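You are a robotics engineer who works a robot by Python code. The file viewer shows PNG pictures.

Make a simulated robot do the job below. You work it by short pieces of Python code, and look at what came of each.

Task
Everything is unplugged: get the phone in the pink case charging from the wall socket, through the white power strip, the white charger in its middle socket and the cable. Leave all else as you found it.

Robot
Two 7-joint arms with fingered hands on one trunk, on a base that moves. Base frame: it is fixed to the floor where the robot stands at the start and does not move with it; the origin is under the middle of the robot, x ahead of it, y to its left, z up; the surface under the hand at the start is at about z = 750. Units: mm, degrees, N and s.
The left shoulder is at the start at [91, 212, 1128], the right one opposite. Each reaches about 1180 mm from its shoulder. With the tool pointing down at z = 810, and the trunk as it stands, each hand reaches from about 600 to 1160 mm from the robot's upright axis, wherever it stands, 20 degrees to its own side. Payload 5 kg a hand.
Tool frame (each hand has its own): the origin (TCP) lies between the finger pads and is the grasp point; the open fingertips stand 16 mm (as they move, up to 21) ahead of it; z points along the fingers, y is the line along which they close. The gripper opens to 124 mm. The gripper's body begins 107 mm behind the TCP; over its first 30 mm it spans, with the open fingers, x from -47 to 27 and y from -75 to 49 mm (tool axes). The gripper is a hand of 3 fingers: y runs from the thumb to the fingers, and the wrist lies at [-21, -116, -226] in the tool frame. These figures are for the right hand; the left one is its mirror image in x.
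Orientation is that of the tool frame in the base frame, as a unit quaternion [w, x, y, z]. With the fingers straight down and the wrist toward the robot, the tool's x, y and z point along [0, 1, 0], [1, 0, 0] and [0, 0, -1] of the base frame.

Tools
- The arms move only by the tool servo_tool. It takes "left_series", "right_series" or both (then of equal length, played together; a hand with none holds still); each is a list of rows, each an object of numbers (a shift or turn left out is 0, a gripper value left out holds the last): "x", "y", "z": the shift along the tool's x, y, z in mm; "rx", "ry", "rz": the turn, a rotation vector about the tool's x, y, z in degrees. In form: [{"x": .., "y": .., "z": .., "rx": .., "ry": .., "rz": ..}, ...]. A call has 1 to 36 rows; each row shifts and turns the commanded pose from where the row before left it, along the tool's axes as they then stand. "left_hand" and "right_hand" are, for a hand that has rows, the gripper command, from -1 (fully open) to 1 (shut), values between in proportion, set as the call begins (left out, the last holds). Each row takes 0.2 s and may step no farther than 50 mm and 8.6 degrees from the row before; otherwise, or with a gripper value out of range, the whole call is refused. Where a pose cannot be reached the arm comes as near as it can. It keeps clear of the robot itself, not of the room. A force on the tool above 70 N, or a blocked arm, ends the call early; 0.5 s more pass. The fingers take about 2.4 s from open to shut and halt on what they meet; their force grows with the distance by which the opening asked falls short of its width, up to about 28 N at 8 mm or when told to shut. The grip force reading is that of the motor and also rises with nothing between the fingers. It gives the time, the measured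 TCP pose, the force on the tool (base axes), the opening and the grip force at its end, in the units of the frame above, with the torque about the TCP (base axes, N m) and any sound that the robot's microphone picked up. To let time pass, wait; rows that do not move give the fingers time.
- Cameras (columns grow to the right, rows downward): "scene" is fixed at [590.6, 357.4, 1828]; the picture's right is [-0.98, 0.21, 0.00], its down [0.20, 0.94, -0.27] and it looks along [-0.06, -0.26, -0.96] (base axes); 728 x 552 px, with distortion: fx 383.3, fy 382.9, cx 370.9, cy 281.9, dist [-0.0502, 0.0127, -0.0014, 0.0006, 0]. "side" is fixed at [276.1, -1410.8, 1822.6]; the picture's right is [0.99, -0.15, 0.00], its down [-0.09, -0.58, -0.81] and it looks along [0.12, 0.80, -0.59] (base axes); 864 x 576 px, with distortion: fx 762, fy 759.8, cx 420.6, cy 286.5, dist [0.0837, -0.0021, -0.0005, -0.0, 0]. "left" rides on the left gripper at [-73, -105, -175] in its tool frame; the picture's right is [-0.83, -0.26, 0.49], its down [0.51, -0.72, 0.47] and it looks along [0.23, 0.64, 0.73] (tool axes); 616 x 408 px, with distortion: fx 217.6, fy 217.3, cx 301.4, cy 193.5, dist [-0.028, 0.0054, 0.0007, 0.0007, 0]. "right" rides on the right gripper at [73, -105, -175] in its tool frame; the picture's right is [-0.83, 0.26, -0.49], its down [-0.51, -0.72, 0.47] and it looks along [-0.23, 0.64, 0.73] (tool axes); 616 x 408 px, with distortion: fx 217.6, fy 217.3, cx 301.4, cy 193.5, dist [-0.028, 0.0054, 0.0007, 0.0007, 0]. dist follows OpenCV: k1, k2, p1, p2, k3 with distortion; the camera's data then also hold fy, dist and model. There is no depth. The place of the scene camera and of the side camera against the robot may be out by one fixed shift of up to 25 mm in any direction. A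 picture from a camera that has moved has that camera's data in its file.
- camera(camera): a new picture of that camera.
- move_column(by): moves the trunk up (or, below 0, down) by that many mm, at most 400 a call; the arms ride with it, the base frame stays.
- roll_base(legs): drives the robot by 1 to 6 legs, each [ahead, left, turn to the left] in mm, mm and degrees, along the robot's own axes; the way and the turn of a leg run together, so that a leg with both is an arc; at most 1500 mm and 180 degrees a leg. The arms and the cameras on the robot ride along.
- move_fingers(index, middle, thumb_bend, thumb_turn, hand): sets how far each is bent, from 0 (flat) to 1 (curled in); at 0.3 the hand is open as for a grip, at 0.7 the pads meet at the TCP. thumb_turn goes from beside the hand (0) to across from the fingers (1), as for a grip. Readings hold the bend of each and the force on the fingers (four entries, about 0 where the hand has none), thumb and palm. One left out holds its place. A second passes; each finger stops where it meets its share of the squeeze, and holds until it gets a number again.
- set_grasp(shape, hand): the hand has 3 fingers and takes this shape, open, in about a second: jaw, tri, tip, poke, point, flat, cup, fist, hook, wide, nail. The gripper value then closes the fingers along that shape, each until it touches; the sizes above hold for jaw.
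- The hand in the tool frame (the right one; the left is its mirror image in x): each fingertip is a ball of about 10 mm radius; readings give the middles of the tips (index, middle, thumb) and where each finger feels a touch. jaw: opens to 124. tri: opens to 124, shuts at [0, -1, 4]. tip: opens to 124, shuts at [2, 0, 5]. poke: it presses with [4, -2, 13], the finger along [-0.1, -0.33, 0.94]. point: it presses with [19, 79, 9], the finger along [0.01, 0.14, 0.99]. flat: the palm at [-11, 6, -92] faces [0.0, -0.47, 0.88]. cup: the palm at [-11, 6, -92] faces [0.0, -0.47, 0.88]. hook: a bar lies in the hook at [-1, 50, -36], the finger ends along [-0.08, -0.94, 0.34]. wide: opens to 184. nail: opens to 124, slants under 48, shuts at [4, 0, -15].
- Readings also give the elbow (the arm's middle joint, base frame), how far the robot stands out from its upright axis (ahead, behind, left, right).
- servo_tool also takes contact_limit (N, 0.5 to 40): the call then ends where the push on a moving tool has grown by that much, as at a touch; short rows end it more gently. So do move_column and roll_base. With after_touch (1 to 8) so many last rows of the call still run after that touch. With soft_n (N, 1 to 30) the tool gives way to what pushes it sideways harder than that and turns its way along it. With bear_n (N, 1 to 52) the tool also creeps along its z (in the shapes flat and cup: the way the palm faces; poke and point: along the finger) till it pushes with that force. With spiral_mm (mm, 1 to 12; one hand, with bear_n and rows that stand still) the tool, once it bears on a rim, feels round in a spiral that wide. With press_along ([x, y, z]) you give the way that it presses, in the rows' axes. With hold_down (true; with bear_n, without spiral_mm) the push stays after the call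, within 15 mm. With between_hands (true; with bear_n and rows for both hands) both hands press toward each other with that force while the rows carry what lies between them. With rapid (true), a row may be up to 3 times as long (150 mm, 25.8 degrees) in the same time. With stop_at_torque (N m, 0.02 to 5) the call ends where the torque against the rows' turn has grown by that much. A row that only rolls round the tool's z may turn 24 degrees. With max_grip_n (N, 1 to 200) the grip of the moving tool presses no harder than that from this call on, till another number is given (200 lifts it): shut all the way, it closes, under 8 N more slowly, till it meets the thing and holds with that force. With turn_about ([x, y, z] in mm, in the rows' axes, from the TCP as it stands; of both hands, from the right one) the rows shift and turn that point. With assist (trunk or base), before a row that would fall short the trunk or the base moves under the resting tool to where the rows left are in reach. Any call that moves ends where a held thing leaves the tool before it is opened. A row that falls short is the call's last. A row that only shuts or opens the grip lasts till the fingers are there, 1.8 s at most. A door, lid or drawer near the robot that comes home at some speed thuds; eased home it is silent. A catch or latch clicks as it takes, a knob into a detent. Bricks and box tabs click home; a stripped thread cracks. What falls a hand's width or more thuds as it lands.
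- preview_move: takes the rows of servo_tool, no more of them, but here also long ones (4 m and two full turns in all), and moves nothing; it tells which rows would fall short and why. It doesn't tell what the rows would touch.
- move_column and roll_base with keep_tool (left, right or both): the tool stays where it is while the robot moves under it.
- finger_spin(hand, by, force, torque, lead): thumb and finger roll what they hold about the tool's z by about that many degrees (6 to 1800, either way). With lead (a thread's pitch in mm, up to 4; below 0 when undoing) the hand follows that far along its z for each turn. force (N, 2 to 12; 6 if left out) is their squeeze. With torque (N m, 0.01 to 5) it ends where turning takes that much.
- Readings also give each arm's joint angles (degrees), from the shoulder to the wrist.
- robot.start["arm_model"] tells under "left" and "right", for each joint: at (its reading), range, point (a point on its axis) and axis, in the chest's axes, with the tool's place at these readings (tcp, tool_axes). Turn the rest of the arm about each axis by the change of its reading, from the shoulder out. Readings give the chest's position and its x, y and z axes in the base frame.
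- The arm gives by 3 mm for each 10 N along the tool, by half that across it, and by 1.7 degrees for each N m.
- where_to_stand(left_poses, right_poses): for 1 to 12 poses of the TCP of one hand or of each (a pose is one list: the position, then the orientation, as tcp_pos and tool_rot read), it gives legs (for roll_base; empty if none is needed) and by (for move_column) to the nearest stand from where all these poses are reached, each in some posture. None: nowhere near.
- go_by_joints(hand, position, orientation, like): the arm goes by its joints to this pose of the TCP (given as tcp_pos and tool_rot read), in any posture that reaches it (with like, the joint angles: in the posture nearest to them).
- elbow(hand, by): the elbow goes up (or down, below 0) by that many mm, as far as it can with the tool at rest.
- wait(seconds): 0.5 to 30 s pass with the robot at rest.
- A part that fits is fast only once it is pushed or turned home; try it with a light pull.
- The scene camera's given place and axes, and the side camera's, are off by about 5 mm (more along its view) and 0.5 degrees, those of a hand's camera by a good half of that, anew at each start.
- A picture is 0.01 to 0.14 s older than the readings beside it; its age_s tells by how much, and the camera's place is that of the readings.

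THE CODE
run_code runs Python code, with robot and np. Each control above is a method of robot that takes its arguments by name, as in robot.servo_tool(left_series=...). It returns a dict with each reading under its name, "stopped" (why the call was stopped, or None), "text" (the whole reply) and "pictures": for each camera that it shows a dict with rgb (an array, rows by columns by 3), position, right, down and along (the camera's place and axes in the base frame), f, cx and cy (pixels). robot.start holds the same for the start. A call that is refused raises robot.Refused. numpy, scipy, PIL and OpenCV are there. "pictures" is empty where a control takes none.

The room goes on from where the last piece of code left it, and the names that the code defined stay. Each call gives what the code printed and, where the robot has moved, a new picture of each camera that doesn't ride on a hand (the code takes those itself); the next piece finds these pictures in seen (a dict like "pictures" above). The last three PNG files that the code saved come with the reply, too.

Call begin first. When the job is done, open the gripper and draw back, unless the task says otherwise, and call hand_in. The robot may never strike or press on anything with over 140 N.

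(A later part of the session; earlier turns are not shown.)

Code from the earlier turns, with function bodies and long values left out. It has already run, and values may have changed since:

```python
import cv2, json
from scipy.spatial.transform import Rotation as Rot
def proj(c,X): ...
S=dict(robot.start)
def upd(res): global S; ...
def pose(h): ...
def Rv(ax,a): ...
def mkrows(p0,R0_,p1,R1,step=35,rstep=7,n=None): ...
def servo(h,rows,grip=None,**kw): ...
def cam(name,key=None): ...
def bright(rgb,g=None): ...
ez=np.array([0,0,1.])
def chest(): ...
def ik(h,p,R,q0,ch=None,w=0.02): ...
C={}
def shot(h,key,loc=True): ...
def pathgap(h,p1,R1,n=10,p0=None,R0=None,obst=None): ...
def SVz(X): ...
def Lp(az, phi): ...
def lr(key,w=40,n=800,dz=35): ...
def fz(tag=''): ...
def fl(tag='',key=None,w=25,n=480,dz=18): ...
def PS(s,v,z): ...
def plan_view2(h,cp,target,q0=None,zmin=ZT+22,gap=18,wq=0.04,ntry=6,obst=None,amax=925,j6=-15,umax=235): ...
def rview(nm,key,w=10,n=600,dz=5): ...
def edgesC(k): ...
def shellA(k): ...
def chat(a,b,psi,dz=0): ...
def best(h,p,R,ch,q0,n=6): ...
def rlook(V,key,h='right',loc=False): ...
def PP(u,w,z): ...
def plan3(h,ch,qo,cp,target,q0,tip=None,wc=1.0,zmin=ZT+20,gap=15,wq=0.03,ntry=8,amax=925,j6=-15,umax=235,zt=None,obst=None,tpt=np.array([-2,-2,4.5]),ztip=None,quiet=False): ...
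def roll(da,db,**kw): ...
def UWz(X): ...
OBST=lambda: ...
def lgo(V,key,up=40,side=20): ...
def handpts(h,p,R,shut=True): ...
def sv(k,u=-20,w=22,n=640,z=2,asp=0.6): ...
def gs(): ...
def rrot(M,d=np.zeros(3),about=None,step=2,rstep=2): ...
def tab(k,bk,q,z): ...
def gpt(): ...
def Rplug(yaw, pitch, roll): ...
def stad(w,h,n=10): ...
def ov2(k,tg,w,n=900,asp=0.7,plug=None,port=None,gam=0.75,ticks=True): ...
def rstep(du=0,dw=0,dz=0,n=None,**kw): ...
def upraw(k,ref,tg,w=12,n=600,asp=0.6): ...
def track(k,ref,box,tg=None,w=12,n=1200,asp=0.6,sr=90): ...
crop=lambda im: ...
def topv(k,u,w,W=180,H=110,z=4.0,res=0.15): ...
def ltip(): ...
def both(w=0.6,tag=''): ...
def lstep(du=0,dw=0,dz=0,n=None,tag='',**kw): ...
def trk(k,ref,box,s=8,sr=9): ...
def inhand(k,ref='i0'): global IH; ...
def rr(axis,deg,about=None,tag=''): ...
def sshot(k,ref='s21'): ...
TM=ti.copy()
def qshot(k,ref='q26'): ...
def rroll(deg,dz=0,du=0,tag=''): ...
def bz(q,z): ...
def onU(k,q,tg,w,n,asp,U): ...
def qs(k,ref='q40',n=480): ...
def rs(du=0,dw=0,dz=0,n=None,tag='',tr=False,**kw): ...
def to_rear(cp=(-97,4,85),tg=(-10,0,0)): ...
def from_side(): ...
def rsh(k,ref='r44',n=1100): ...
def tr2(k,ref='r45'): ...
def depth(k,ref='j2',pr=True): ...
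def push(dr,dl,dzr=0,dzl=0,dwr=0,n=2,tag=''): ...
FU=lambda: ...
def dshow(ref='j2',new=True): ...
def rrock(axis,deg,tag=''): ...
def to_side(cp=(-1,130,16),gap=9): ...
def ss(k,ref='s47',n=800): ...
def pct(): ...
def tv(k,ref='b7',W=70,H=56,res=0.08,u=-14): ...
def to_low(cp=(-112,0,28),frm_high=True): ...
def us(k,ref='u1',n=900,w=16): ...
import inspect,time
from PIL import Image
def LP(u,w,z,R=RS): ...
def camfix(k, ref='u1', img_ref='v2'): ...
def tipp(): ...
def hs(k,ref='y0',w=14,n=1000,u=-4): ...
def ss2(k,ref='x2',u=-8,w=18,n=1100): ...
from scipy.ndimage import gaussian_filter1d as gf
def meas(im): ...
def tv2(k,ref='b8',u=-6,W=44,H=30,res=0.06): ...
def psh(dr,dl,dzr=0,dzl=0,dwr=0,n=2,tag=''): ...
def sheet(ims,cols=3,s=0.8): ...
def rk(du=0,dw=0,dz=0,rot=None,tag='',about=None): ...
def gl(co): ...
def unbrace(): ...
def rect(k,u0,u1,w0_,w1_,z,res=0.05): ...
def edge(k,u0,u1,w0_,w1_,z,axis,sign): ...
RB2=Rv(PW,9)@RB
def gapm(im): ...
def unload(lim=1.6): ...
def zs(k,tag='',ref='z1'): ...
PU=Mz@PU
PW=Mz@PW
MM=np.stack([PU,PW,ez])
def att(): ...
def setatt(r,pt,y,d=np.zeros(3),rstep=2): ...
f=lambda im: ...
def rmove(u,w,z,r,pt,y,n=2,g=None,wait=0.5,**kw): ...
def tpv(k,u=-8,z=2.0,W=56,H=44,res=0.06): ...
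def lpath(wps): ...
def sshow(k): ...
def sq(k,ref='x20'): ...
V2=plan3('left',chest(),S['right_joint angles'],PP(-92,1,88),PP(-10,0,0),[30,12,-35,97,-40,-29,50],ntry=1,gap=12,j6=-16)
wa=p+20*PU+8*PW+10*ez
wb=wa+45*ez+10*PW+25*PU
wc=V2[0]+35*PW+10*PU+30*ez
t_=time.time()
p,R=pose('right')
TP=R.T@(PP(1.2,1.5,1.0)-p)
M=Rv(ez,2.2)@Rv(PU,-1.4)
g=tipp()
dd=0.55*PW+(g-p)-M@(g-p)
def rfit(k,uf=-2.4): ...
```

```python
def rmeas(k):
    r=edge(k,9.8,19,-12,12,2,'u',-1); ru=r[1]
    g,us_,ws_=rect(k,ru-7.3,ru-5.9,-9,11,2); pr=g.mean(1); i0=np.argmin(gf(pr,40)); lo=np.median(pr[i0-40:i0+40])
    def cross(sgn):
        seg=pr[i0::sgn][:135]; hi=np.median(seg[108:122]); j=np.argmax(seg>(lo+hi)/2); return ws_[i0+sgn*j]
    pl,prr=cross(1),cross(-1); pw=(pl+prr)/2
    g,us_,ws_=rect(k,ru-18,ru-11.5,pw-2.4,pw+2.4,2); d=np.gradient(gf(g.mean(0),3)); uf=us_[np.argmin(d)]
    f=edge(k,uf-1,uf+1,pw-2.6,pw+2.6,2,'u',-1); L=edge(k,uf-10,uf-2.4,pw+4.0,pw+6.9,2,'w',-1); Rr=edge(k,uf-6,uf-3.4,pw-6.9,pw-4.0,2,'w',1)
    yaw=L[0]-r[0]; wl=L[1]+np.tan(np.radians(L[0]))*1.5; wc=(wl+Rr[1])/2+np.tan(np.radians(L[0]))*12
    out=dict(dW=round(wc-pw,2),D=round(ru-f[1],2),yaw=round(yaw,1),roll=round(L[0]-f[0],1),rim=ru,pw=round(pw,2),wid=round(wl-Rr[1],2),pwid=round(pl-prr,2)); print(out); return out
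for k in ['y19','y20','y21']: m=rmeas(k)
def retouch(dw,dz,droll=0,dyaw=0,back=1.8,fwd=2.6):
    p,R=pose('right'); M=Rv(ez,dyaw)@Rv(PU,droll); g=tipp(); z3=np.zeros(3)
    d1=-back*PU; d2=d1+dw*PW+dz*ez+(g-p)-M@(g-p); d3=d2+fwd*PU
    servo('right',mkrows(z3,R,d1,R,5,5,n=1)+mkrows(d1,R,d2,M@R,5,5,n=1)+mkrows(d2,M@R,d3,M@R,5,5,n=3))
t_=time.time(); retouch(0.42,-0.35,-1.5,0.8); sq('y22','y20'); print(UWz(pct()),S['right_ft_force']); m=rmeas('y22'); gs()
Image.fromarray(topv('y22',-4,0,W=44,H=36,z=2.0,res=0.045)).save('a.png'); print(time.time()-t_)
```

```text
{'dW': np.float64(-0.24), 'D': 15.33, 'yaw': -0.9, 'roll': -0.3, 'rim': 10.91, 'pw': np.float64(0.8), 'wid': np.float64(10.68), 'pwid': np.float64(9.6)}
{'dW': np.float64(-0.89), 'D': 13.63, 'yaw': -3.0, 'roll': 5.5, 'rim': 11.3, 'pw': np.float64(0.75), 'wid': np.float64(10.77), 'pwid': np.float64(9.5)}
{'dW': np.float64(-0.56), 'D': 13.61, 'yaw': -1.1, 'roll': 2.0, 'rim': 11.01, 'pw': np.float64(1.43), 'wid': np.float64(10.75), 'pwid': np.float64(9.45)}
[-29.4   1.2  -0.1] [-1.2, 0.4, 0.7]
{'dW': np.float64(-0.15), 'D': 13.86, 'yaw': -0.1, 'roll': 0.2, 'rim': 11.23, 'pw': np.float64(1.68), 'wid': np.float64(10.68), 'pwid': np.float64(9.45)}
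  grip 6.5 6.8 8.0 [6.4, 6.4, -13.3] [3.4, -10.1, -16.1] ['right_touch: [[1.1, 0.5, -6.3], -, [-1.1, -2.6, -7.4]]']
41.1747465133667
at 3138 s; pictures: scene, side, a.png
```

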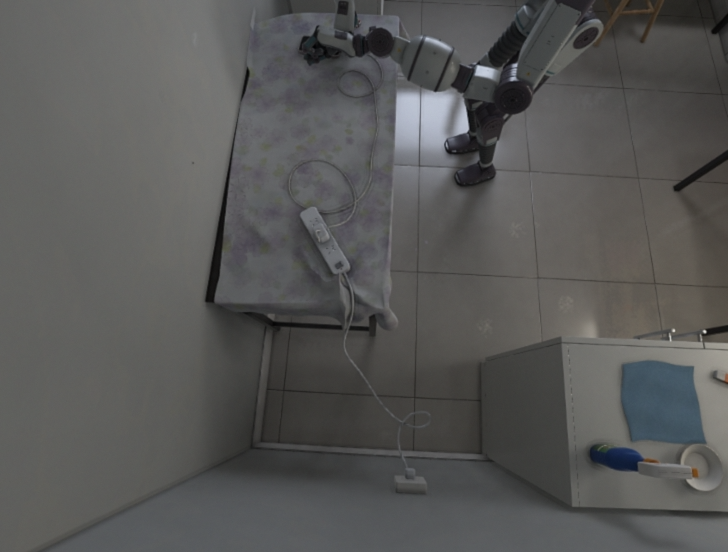

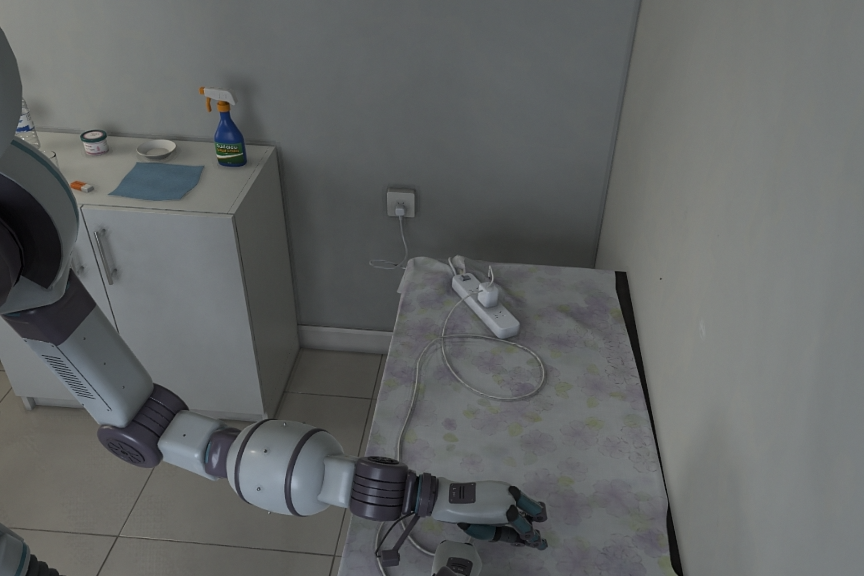

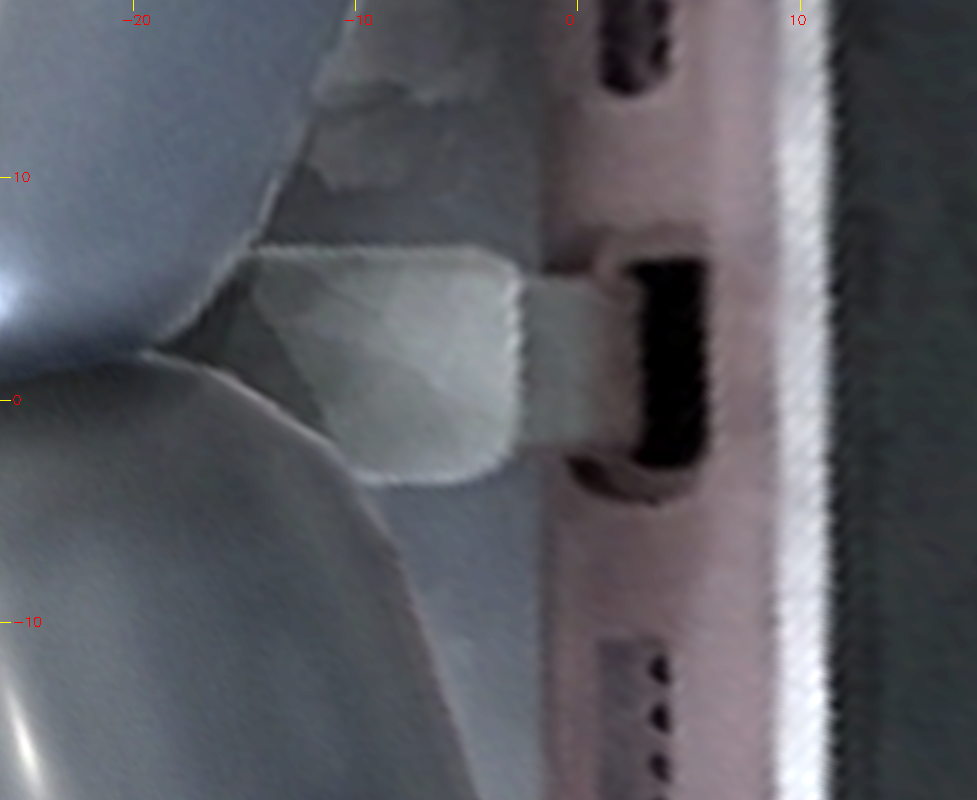

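```python
t_=time.time()
def lpath2(wps,dr):
    p,R=pose('left'); rows=[]
    for (p1,R1,st,rst) in wps:
        rows+=mkrows(p,R,p1,R1,st,rst); p,R=p1,R1
    assert len(rows)<=36; v=pose('right')[1].T@dr/len(rows)
    upd(robot.servo_tool(left_series=rows,right_series=[dict(zip('xyz',map(float,v)))]*len(rows))); print('rows',len(rows),'L',UWz(ltip()),(MM@S['left_ft_force']).round(1),'R',UWz(pct()),(MM@S['right_ft_force']).round(1),S['stopped'])
RB3=Rv(ez,-2.7)@RB2
pB=PP(172,-0.7,7.5)-RB3@TM
p,R=pose('left'); wa=p+35*PW+10*PU+30*ez
assert pathgap('left',pB+35*ez,RB3,p0=wa,R0=R)>10
print(ik('left',pB,RB3,np.array([96.7,-0.7,-117.7,37.4,-32.3,54.5,92.5])))
lpath2([(wa,R,25,8),(pB+35*ez,RB3,40,7.5),(pB+5*ez,RB3,15,8),(pB,RB3,3,8)],1.6*PU)
print(S['left_joint angles'])
shot('left','b12',loc=False); tv2.__defaults__=('b12',-4,44,30,0.06)
T0=np.ascontiguousarray((255*(topv('b12',-4,1,W=44,H=30,z=0,res=0.06)/255.)**0.6).astype(np.uint8)); print(gapm(T0)); Image.fromarray(T0).save('a.png'); gs(); print(time.time()-t_)
```

```text
path gap 29 zmin 782 amax 856 rot 98
(array([  95.48,   -3.05, -117.09,   32.23,  -32.07,   58.28,   89.32]), np.float64(0.003122977738647583))
rows 20 L [170.8  -1.8   7.8] [ 0.1 -0.4 -0.3] R [-26.9  -0.4   0.5] [ 0.9 -0.3 -0.5] None
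[87.0, -1.3, -85.8, 32.4, 113.0, -65.4, -83.4]
7.92
  grip 6.0 6.2 7.8 [6.4, 6.4, -13.3] [3.4, -10.1, -16.1] ['right_touch: [[2.6, 0.9, -6.6], -, [-1.0, -2.6, -7.0]]']
101.44578695297241
at 3145 s; pictures: scene, side, a.png
```

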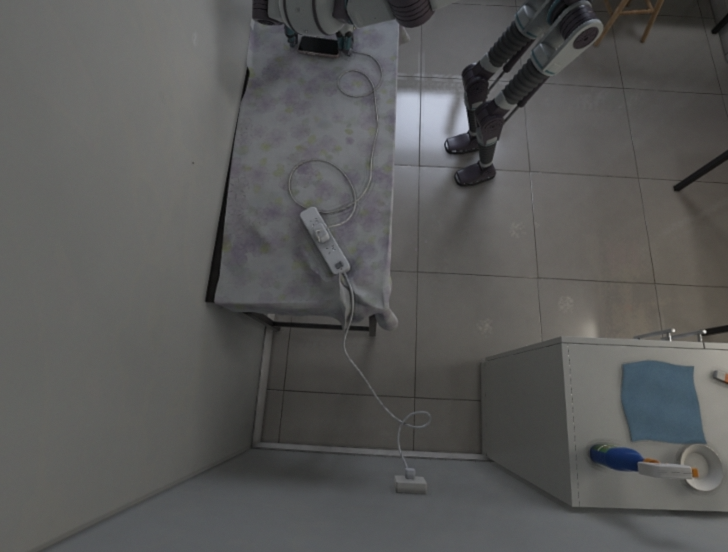

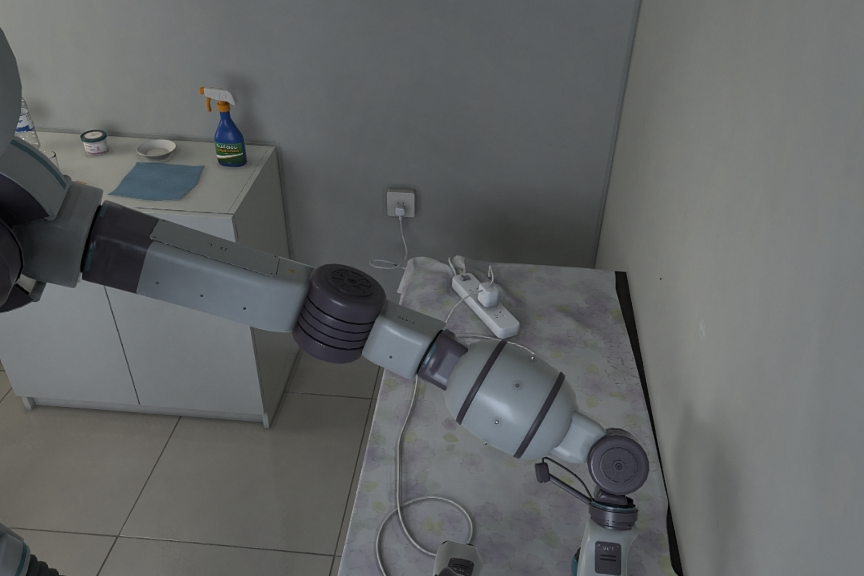

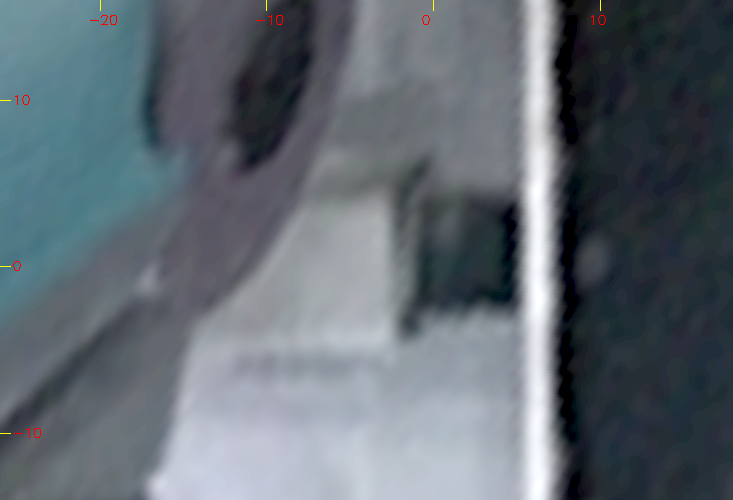

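```python
t_=time.time()
def Fr(): return MM@np.array(S.get('right_mean force',S['right_ft_force']) or S['right_ft_force'])
def gshot(k='tt'):
    c=cam('left',k); C[k]=dict(C['b12'],rgb=c['rgb']); im=np.ascontiguousarray((255*(topv(k,-4,1,W=44,H=30,z=0,res=0.06)/255.)**0.6).astype(np.uint8)); return im
IM=[]
def seq(steps,tag='',still=2,**kw):
    # steps: list of (du,dw,dz,rot or None,dl)
    p,R=pose('right'); Rl=pose('left')[1]; rr=[]; ll=[]; pc=np.zeros(3); Rc_=R.copy(); g=R@TP
    for du,dw,dz,rot,dl in steps:
        M=np.eye(3) if rot is None else Rv(*rot); gq=Rc_@TP; d=du*PU+dw*PW+dz*ez+gq-M@gq
        v=Rc_.T@d; rv=np.degrees(Rot.from_matrix(Rc_.T@M@Rc_).as_rotvec()); rr.append(dict(zip(['x','y','z','rx','ry','rz'],map(float,np.r_[v,rv])))); Rc_=M@Rc_
        ll.append(dict(zip('xyz',map(float,Rl.T@(-dl*PU)))))
    rr+=[{'x':0.}]*still; ll+=[{'x':0.}]*still
    upd(robot.servo_tool(right_series=rr,left_series=ll,**kw)); im=gshot(); gp_=gapm(im); F=MM@np.array(S['right_ft_force']); Fl=MM@np.array(S['left_ft_force'])
    cv2.putText(im,'%s F%.1f g%.1f'%(tag,-F[0],gp_),(10,60),0,0.9,(255,255,0),2); IM.append(im)
    print(tag,'F',F.round(1),'L',Fl.round(1),'gap',gp_,'R',UWz(pct()),'L',UWz(ltip()),S['right_fingertips'][0],S['right_fingertips'][2],S['right_finger forces'][0],S['right_finger forces'][4],S['stopped'] or '',[l for l in S['text'].split('\n') if 'sound' in l or 'heard' in l]); return -F[0],gp_
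p,R=pose('right'); TP=R.T@(pct()+30.5*PU-0.3*ez-p)
servo('left',mkrows(np.zeros(3),pose('left')[1],-1.2*ez-4*PU,pose('left')[1],2,5,n=3))
for i in range(7):
    F,g=seq([(0.5,0,0,None,0.9)]*2,'p%d'%i,still=0)
    if F>7: break
sheet(IM,s=0.7); print(time.time()-t_)
```

```text
p0 F [-1.9  0.3 -0.6] L [ 1.1 -0.8 -0.2] gap 7.5 R [-26.3  -0.4   0.4] L [164.9  -0.3   8.2] [6.4, 6.4, -13.3] [3.4, -10.1, -16.1] 6.2 6.3  []
p1 F [-3.7 -0.4  0.7] L [ 3.4  0.8 -0.7] gap 7.14 R [-27.6   1.6  -0.3] L [166.1  -2.3   7. ] [6.4, 6.4, -13.3] [3.4, -10.1, -16.1] 6.3 6.3  []
p2 F [-7.  -0.7  1. ] L [ 6.  -0.3  0.7] gap 6.84 R [-26.4   3.5  -0.1] L [163.9  -1.9   6.9] [6.4, 6.4, -13.3] [3.4, -10.1, -16.1] 6.6 7.1  []
p3 F [-10.1  -0.5   1.2] L [9.8 0.1 0.1] gap 6.84 R [-26.3   3.7  -0.4] L [164.3  -0.9   7.5] [6.4, 6.4, -13.3] [3.4, -10.1, -16.1] 7.4 8.9  []
83.8917407989502
at 3154 s; pictures: scene, side, a.png
```

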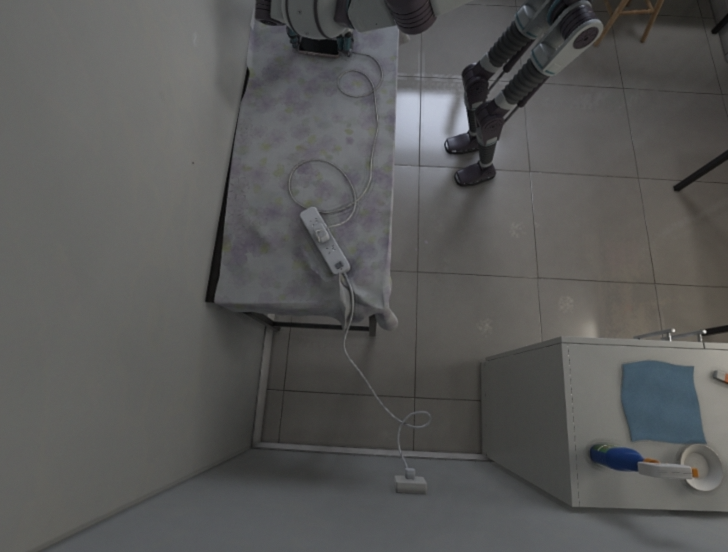

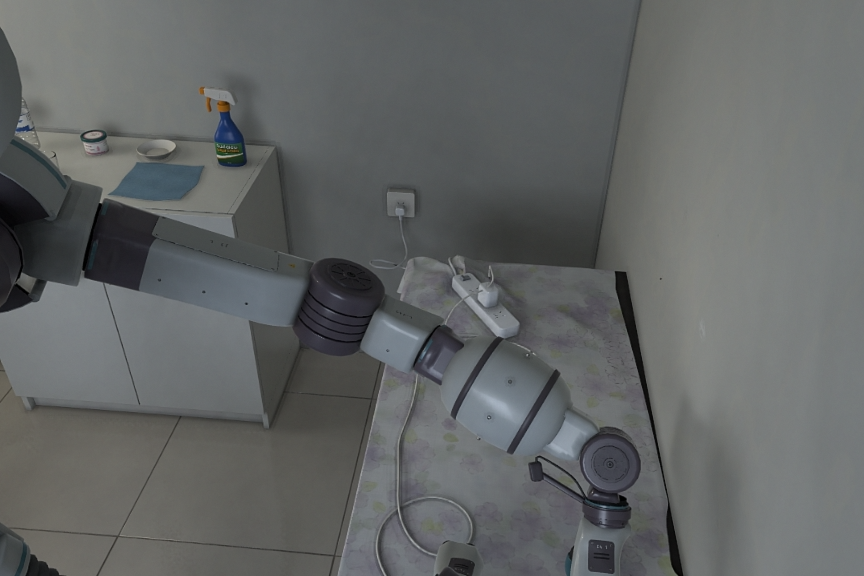

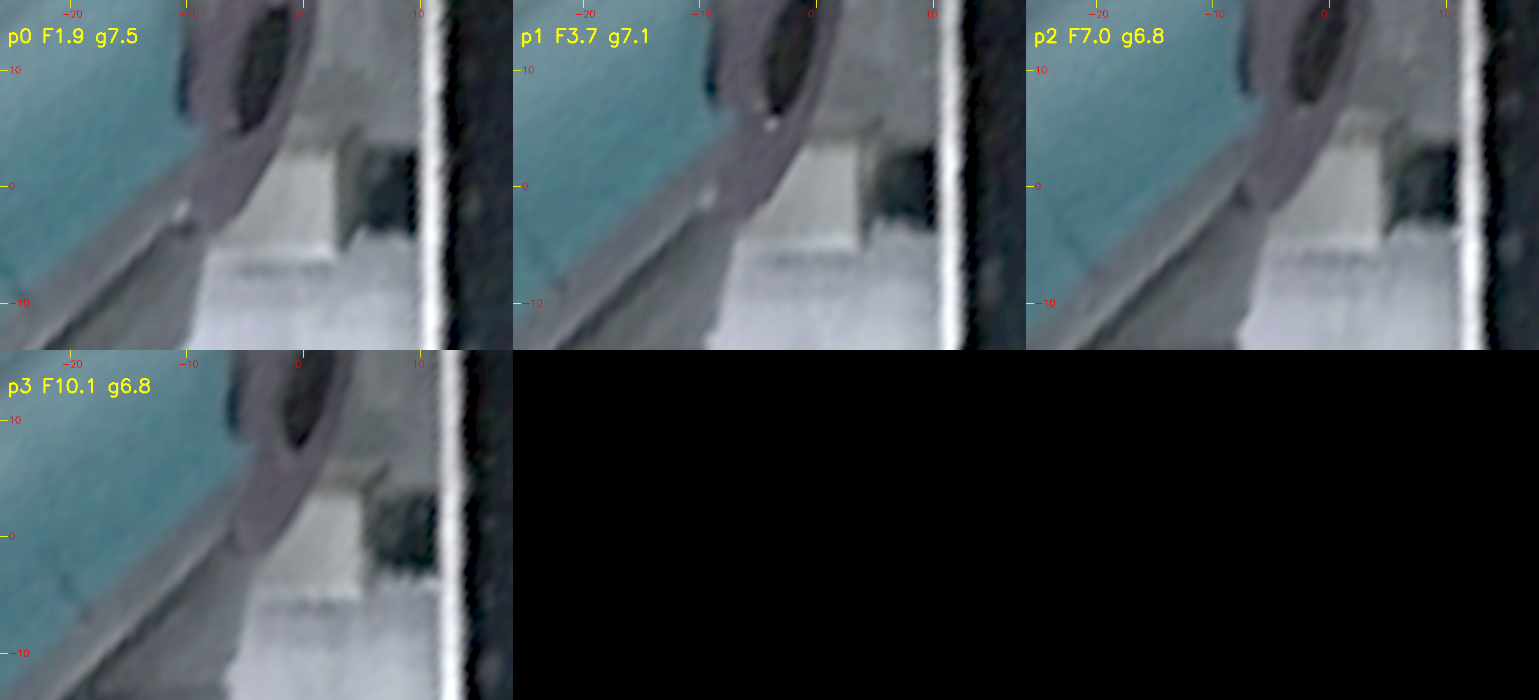

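```python
t_=time.time(); IM=[]
for tag,rot in [('y-4',(ez,-4)),('y+4',(ez,8)),('y0',(ez,-4)),('dn3',(PW,3)),('up3',(PW,-5)),('0',(PW,2))]:
    F,g=seq([(0,0,0,(rot[0],rot[1]/2),0)]*2,tag,still=0)
    if g<5.5 or F<6: break
sheet(IM,s=0.7); print(time.time()-t_)
```

```text
y-4 F [-10.    0.5   0.8] L [9.6 0.9 1.2] gap 6.54 R [-25.1   4.6   0.2] L [164.2  -1.    7.6] [6.4, 6.4, -13.3] [3.4, -10.1, -16.1] 7.0 9.8  []
y+4 F [-10.5  -0.2   0.5] L [ 9.8  0.7 -0.1] gap 6.96 R [-26.3  -1.1   0.4] L [164.2  -0.8   7.9] [6.4, 6.4, -13.3] [3.4, -10.1, -16.1] 9.5 10.4  []
y0 F [-9.1 -0.1  0.5] L [9.2 0.3 2.2] gap 6.78 R [-25.    2.4  -0.1] L [164.1  -1.    7.8] [6.4, 6.4, -13.3] [3.4, -10.1, -16.1] 8.5 11.3  []
dn3 F [-7.9  0.5  0.5] L [ 8.4 -0.   0.6] gap 6.78 R [-25.5   1.    1.2] L [164.   -1.    7.9] [6.4, 6.4, -13.3] [4.8, -10.7, -16.0] 8.5 11.5  []
up3 F [-8.1  0.3  1. ] L [9.5 0.4 0.1] gap 6.6 R [-25.2   2.5  -0.8] L [162.8  -2.2   8.6] [6.4, 6.4, -13.3] [4.8, -10.7, -16.0] 8.7 10.9  []
0 F [-8.6  0.4  1.5] L [ 9.2 -0.1  0.8] gap 6.66 R [-25.7   1.9   0.3] L [162.8  -2.3   8.7] [6.4, 6.4, -13.3] [4.8, -10.7, -16.0] 8.6 11.2  []
87.58987236022949
at 3165 s; pictures: scene, side, a.png
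```

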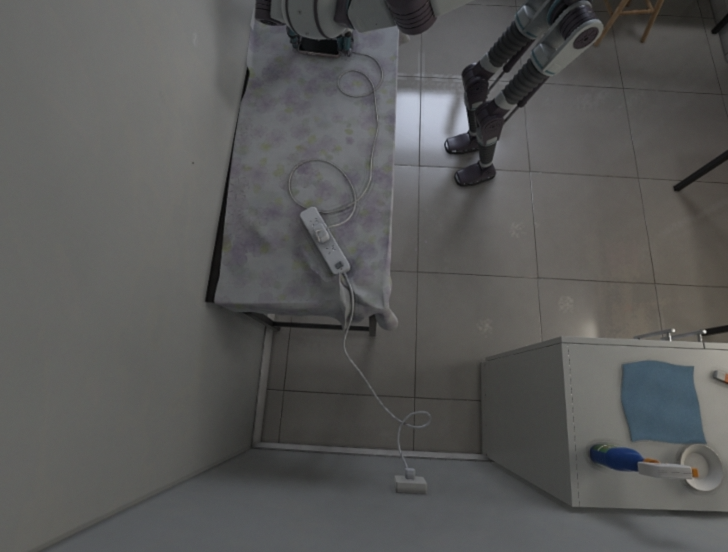

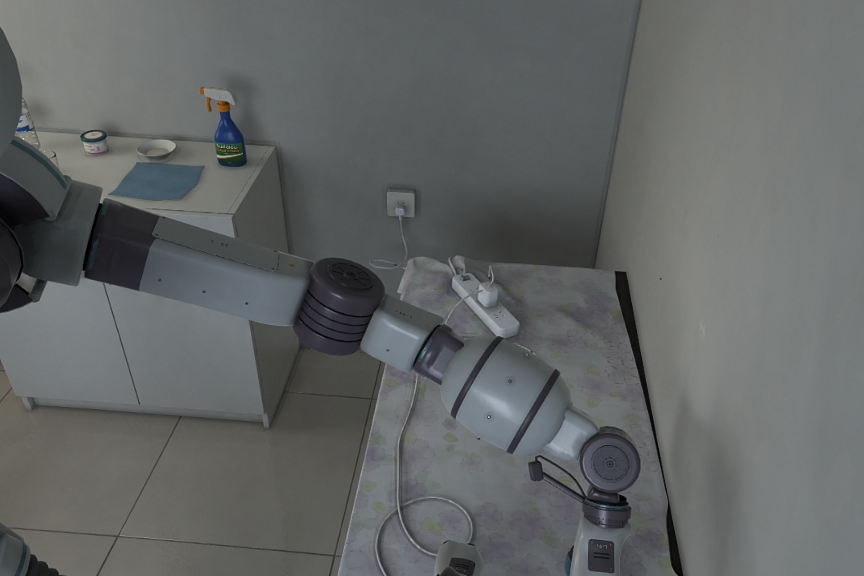

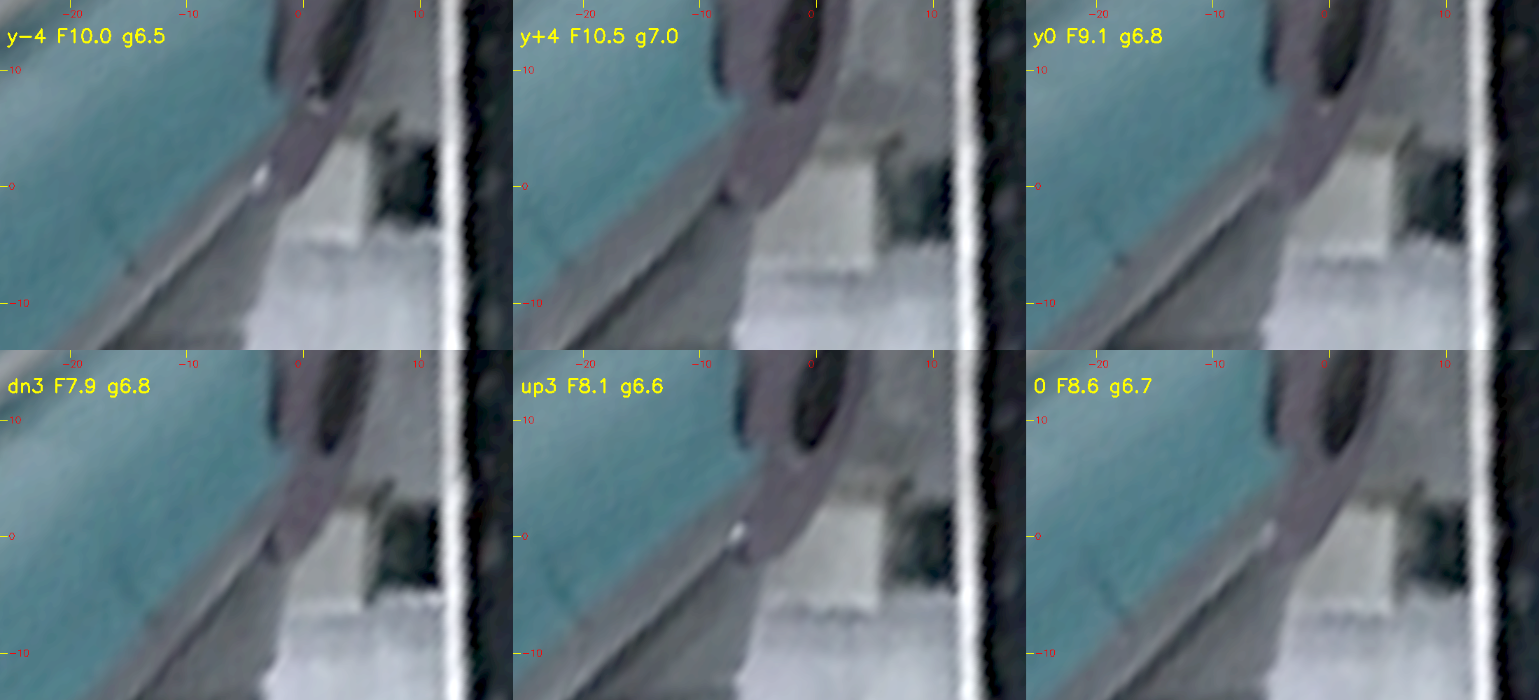

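```python
import time
IM=[]
F,g=seq([(1.5,0,0,None,1.0),(1.0,0,0,None,0.8)],'a',still=1)
F,g=seq([(1.0,0,0,None,0.8),(0.5,0,0,None,0.5)],'b',still=1)
F,g=seq([(0,0,0,(ez,-2),0),(0,0,0,(ez,-2),0)],'yr',still=1)
F,g=seq([(0,0,0,(PW,-2),0),(0,0,0,(PW,2),0),(0,0,0,(PW,2),0),(0,0,0,(PW,-2),0)],'prock',still=1)
sheet(IM,s=0.7)
```

```text
a F [-10.7   0.5   0.8] L [11.7  0.3  2.1] gap 5.82 R [-23.1   1.6   0.1] L [162.7  -0.    8.9] [6.4, 6.4, -13.3] [4.6, -10.1, -15.8] 12.5 18.0  []
b F [-11.5   0.    0.8] L [12.9  0.7  2.6] gap 5.1 R [-24.    2.6   0.7] L [161.3  -1.6   9.8] [6.4, 6.4, -13.3] [5.8, -11.1, -15.6] 11.8 20.3  []
yr F [-10.5  -0.5   1.3] L [13.2 -0.3  2.9] gap 8.82 R [-22.1   4.6   0.2] L [161.1  -1.9   9.8] [6.4, 6.4, -13.3] [5.8, -11.1, -15.6] 9.8 19.7  []
prock F [-10.2  -1.    0. ] L [10.9  0.7  3.3] gap 4.32 R [-22.2   4.7   0.2] L [161.   -1.3   9.9] [6.4, 6.4, -13.3] [5.8, -11.1, -15.6] 10.2 19.6  []
at 3173 s; pictures: scene, side, a.png
```

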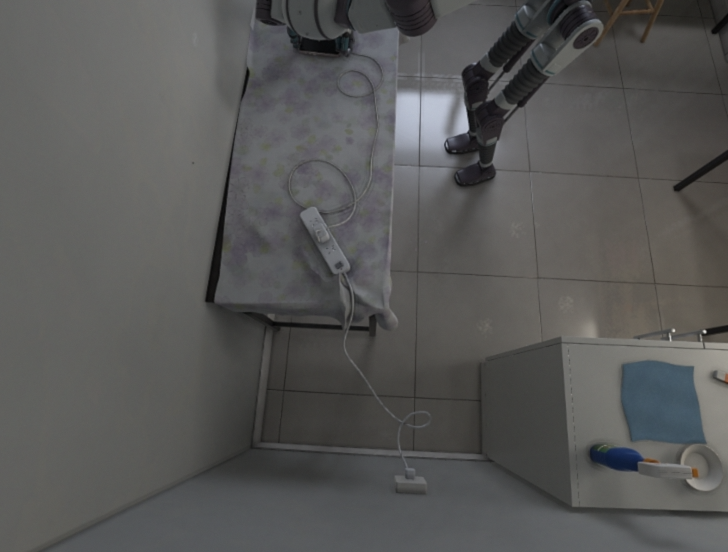

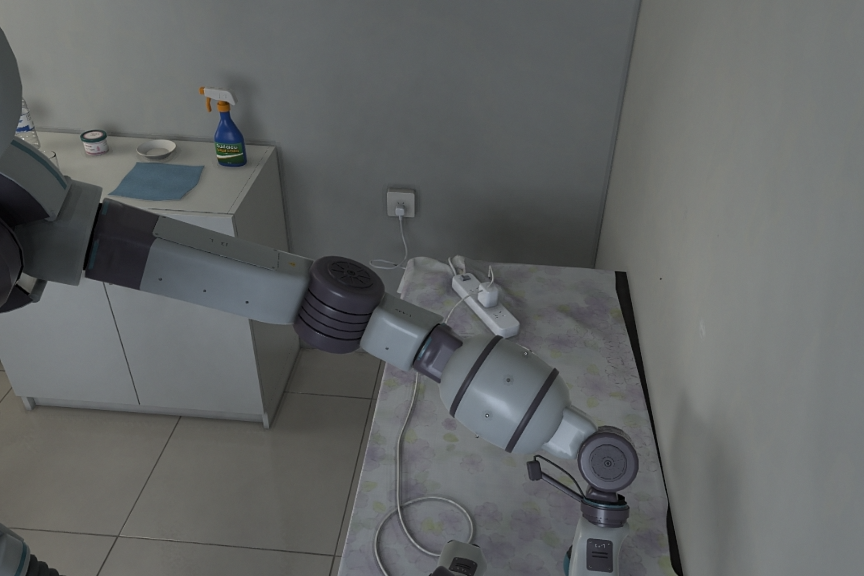

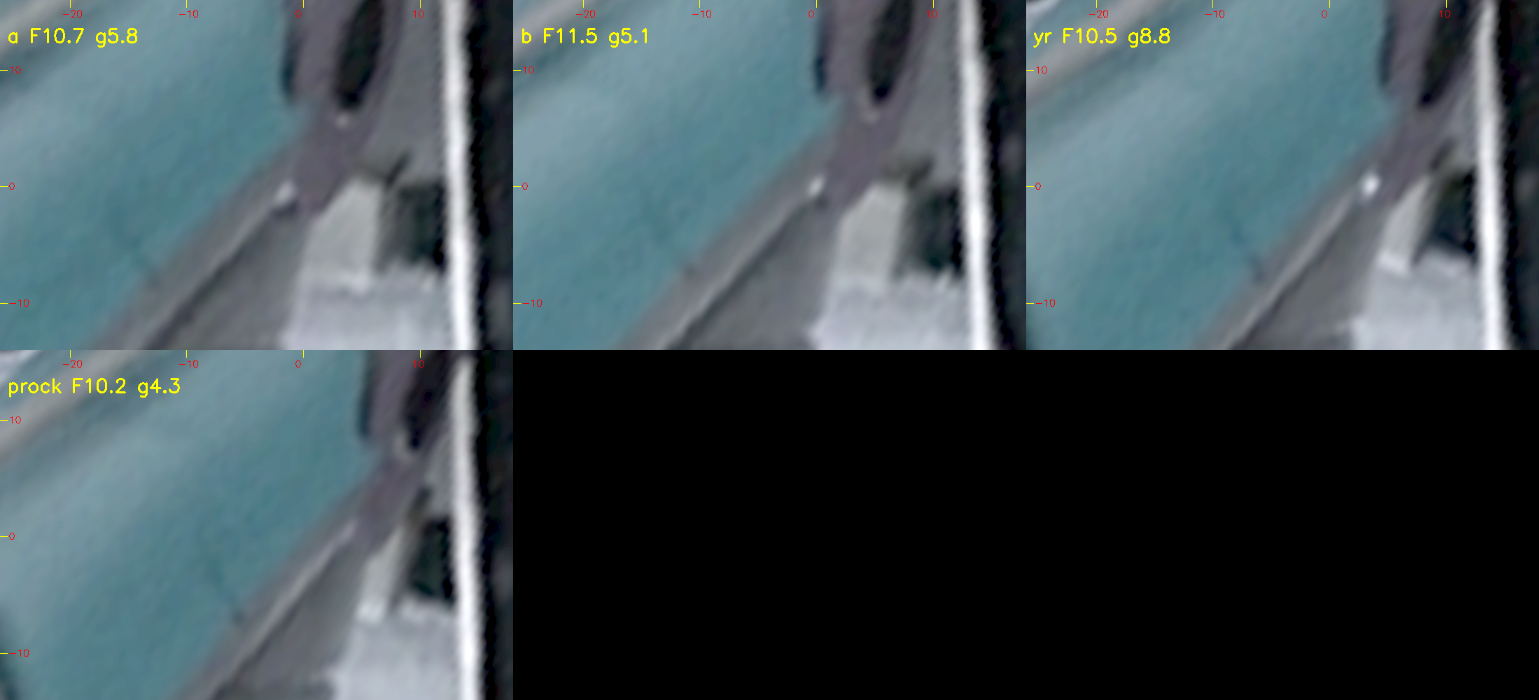

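```python
from PIL import Image
c=cam('left','tt2'); cr=cam('right','tt3')
def crop(c,P,r=40,s=9):
    u,v=proj(c,P); u=int(round(u)); v=int(round(v)); im=c['rgb']; 
    pad=np.pad(im,((r,r),(r,r),(0,0))); x=pad[v:v+2*r,u:u+2*r]
    x=(255*(x/255.)**0.6).astype(np.uint8)
    return cv2.resize(x,None,fx=s,fy=s,interpolation=cv2.INTER_CUBIC)
a=crop(c,PP(0,0,0),40,9); b=crop(cr,PP(0,0,0),40,9); o=crop(C['b12'],PP(0,0,0),40,9)
Image.fromarray(np.hstack([o,a,b])).save('a.png')
Image.fromarray(np.hstack([bright(c['rgb']) if False else c['rgb'],cr['rgb']])).save('b.png')
```

```text
at 3175 s; pictures: b.png
```

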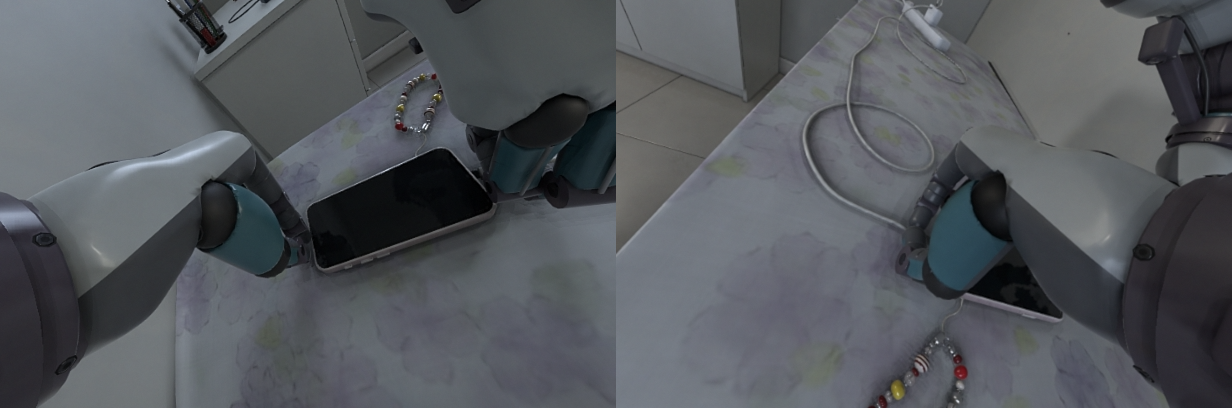

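```python
def crop2(c,u,v,r=35,s=10,g=0.6):
    im=c['rgb']; pad=np.pad(im,((r,r),(r,r),(0,0))); x=pad[v:v+2*r,u:u+2*r]
    x=(255*(x/255.)**g).astype(np.uint8)
    return cv2.resize(x,None,fx=s,fy=s,interpolation=cv2.INTER_CUBIC)
Image.fromarray(np.hstack([crop2(C['b12'],490,185),crop2(c,490,185)])).save('c.png')
import os; print(os.getcwd())
```

```text
/workdir/runs/start0
at 3175 s; pictures: c.png
```

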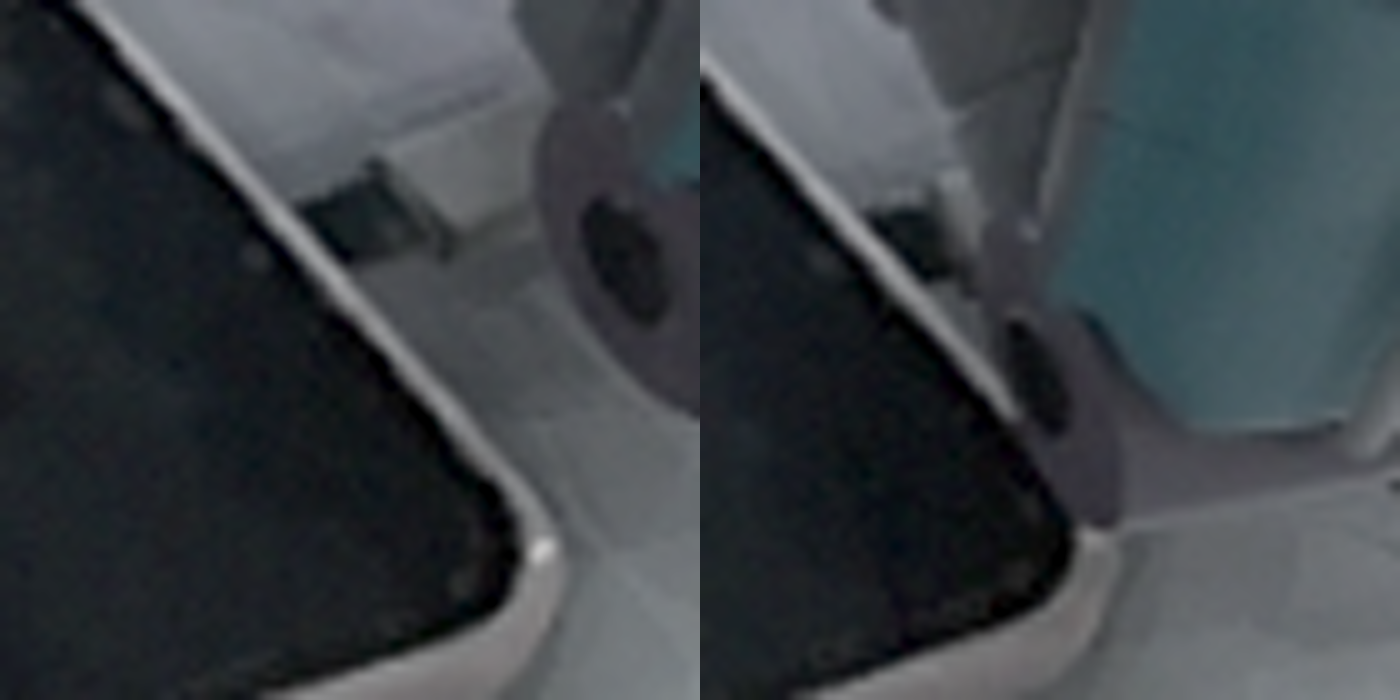

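```python
IM=[]
F,g=seq([(0.3,0,0,(ez,2),0),(0.3,0,0,(ez,2),0)],'s1',still=1)
F,g=seq([(0.3,0,0,(ez,2),0),(0.3,0,0,(ez,2),0)],'s2',still=1)
F,g=seq([(0.3,-0.5,0,(ez,2),0),(0.3,-0.5,0,(ez,2),0)],'s3',still=1)
sheet(IM,s=0.7); print(att())
```

```text
s1 F [-11.3   0.8  -0.5] L [10.9  0.2  2.7] gap 4.32 R [-22.5   2.8  -0.4] L [161.2  -1.2  10.1] [6.4, 6.4, -13.3] [7.7, -11.1, -14.9] 10.9 20.4  []
s2 F [-11.8   0.2   0. ] L [11.4  0.7  2.9] gap 4.86 R [-21.7  -0.8   0.7] L [161.2  -1.3  10.2] [6.4, 6.4, -13.3] [7.7, -11.1, -14.9] 11.2 18.9  []
s3 F [-10.6  -0.3   0.2] L [10.7  0.3  2.3] gap 4.98 R [-21.5  -3.9   0.7] L [161.2  -1.3  10.3] [6.4, 6.4, -13.3] [7.7, -11.1, -14.9] 12.3 18.5  []
   hand roll 5.1 pitch(down) 4.0 yaw 11.4
[ 5.07  4.04 11.38]
at 3181 s; pictures: scene, side, a.png
```

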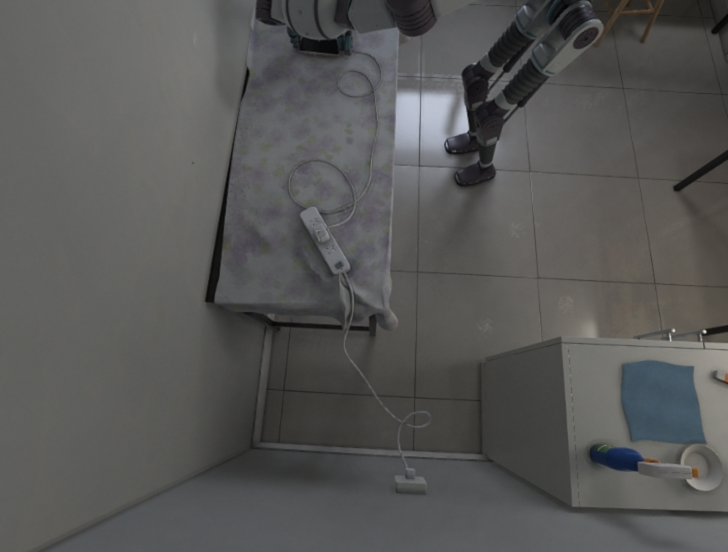

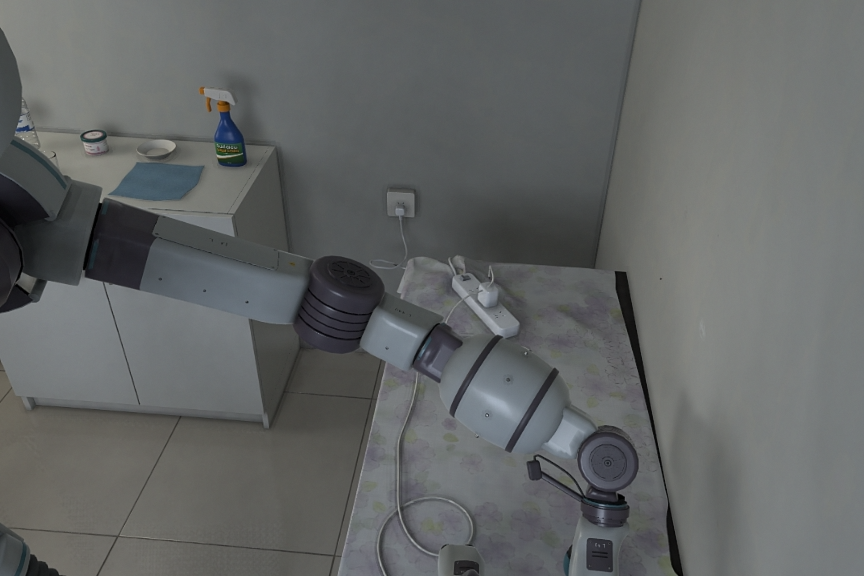

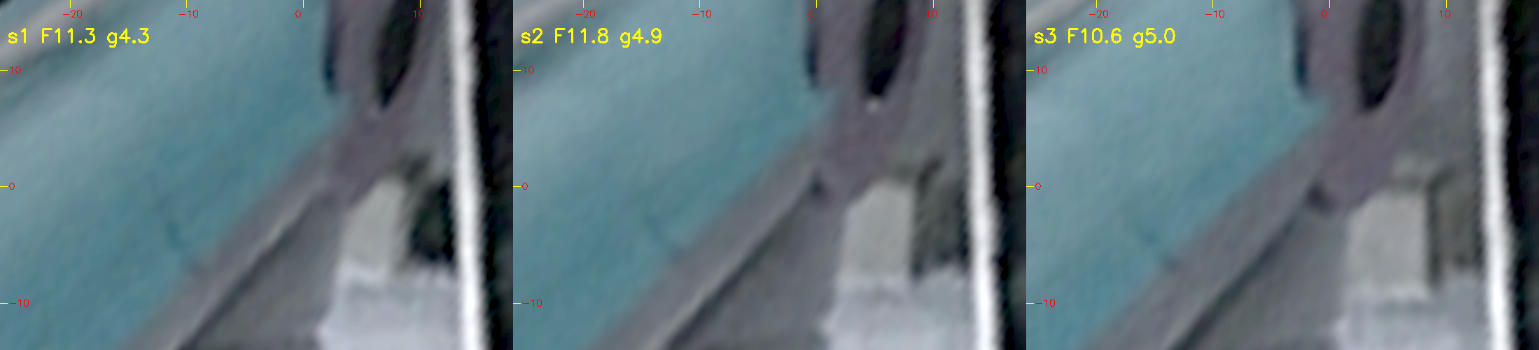

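```python
IM=[]
F,g=seq([(0.8,0,0,None,0.4),(0.5,0,0,(ez,2),0.3)],'w1',still=1)
F,g=seq([(0.3,0,0,(ez,-3),0),(0.3,0,0,(ez,-3),0)],'w2',still=1)
F,g=seq([(0.3,0,0,(ez,3),0),(0.3,0,0,(ez,2),0)],'w3',still=1)
sheet(IM,s=0.7); print(att())
```

```text
w1 F [-14.   -0.3   0.1] L [13.5  0.2  5.1] gap 4.5 R [-20.6  -4.9   0.3] L [160.9  -1.5  11.5] [6.4, 6.4, -13.3] [7.7, -11.1, -14.9] 14.1 18.8  []
w2 F [-12.9   0.6   1. ] L [12.2  0.8  4.1] gap 4.14 R [-20.2  -0.3  -0.4] L [160.7  -1.6  11.7] [6.4, 6.4, -13.3] [7.7, -11.1, -14.9] 13.3 18.5  []
w3 F [-13.4  -0.2  -0.6] L [12.3  1.2  6.7] gap 4.08 R [-19.8  -4.8   0.6] L [160.9  -1.5  11.7] [6.4, 6.4, -13.3] [6.9, -9.8, -15.6] 13.9 18.2  []
   hand roll 5.3 pitch(down) 4.0 yaw 12.2
[ 5.31  3.96 12.19]
at 3187 s; pictures: scene, side, a.png
```

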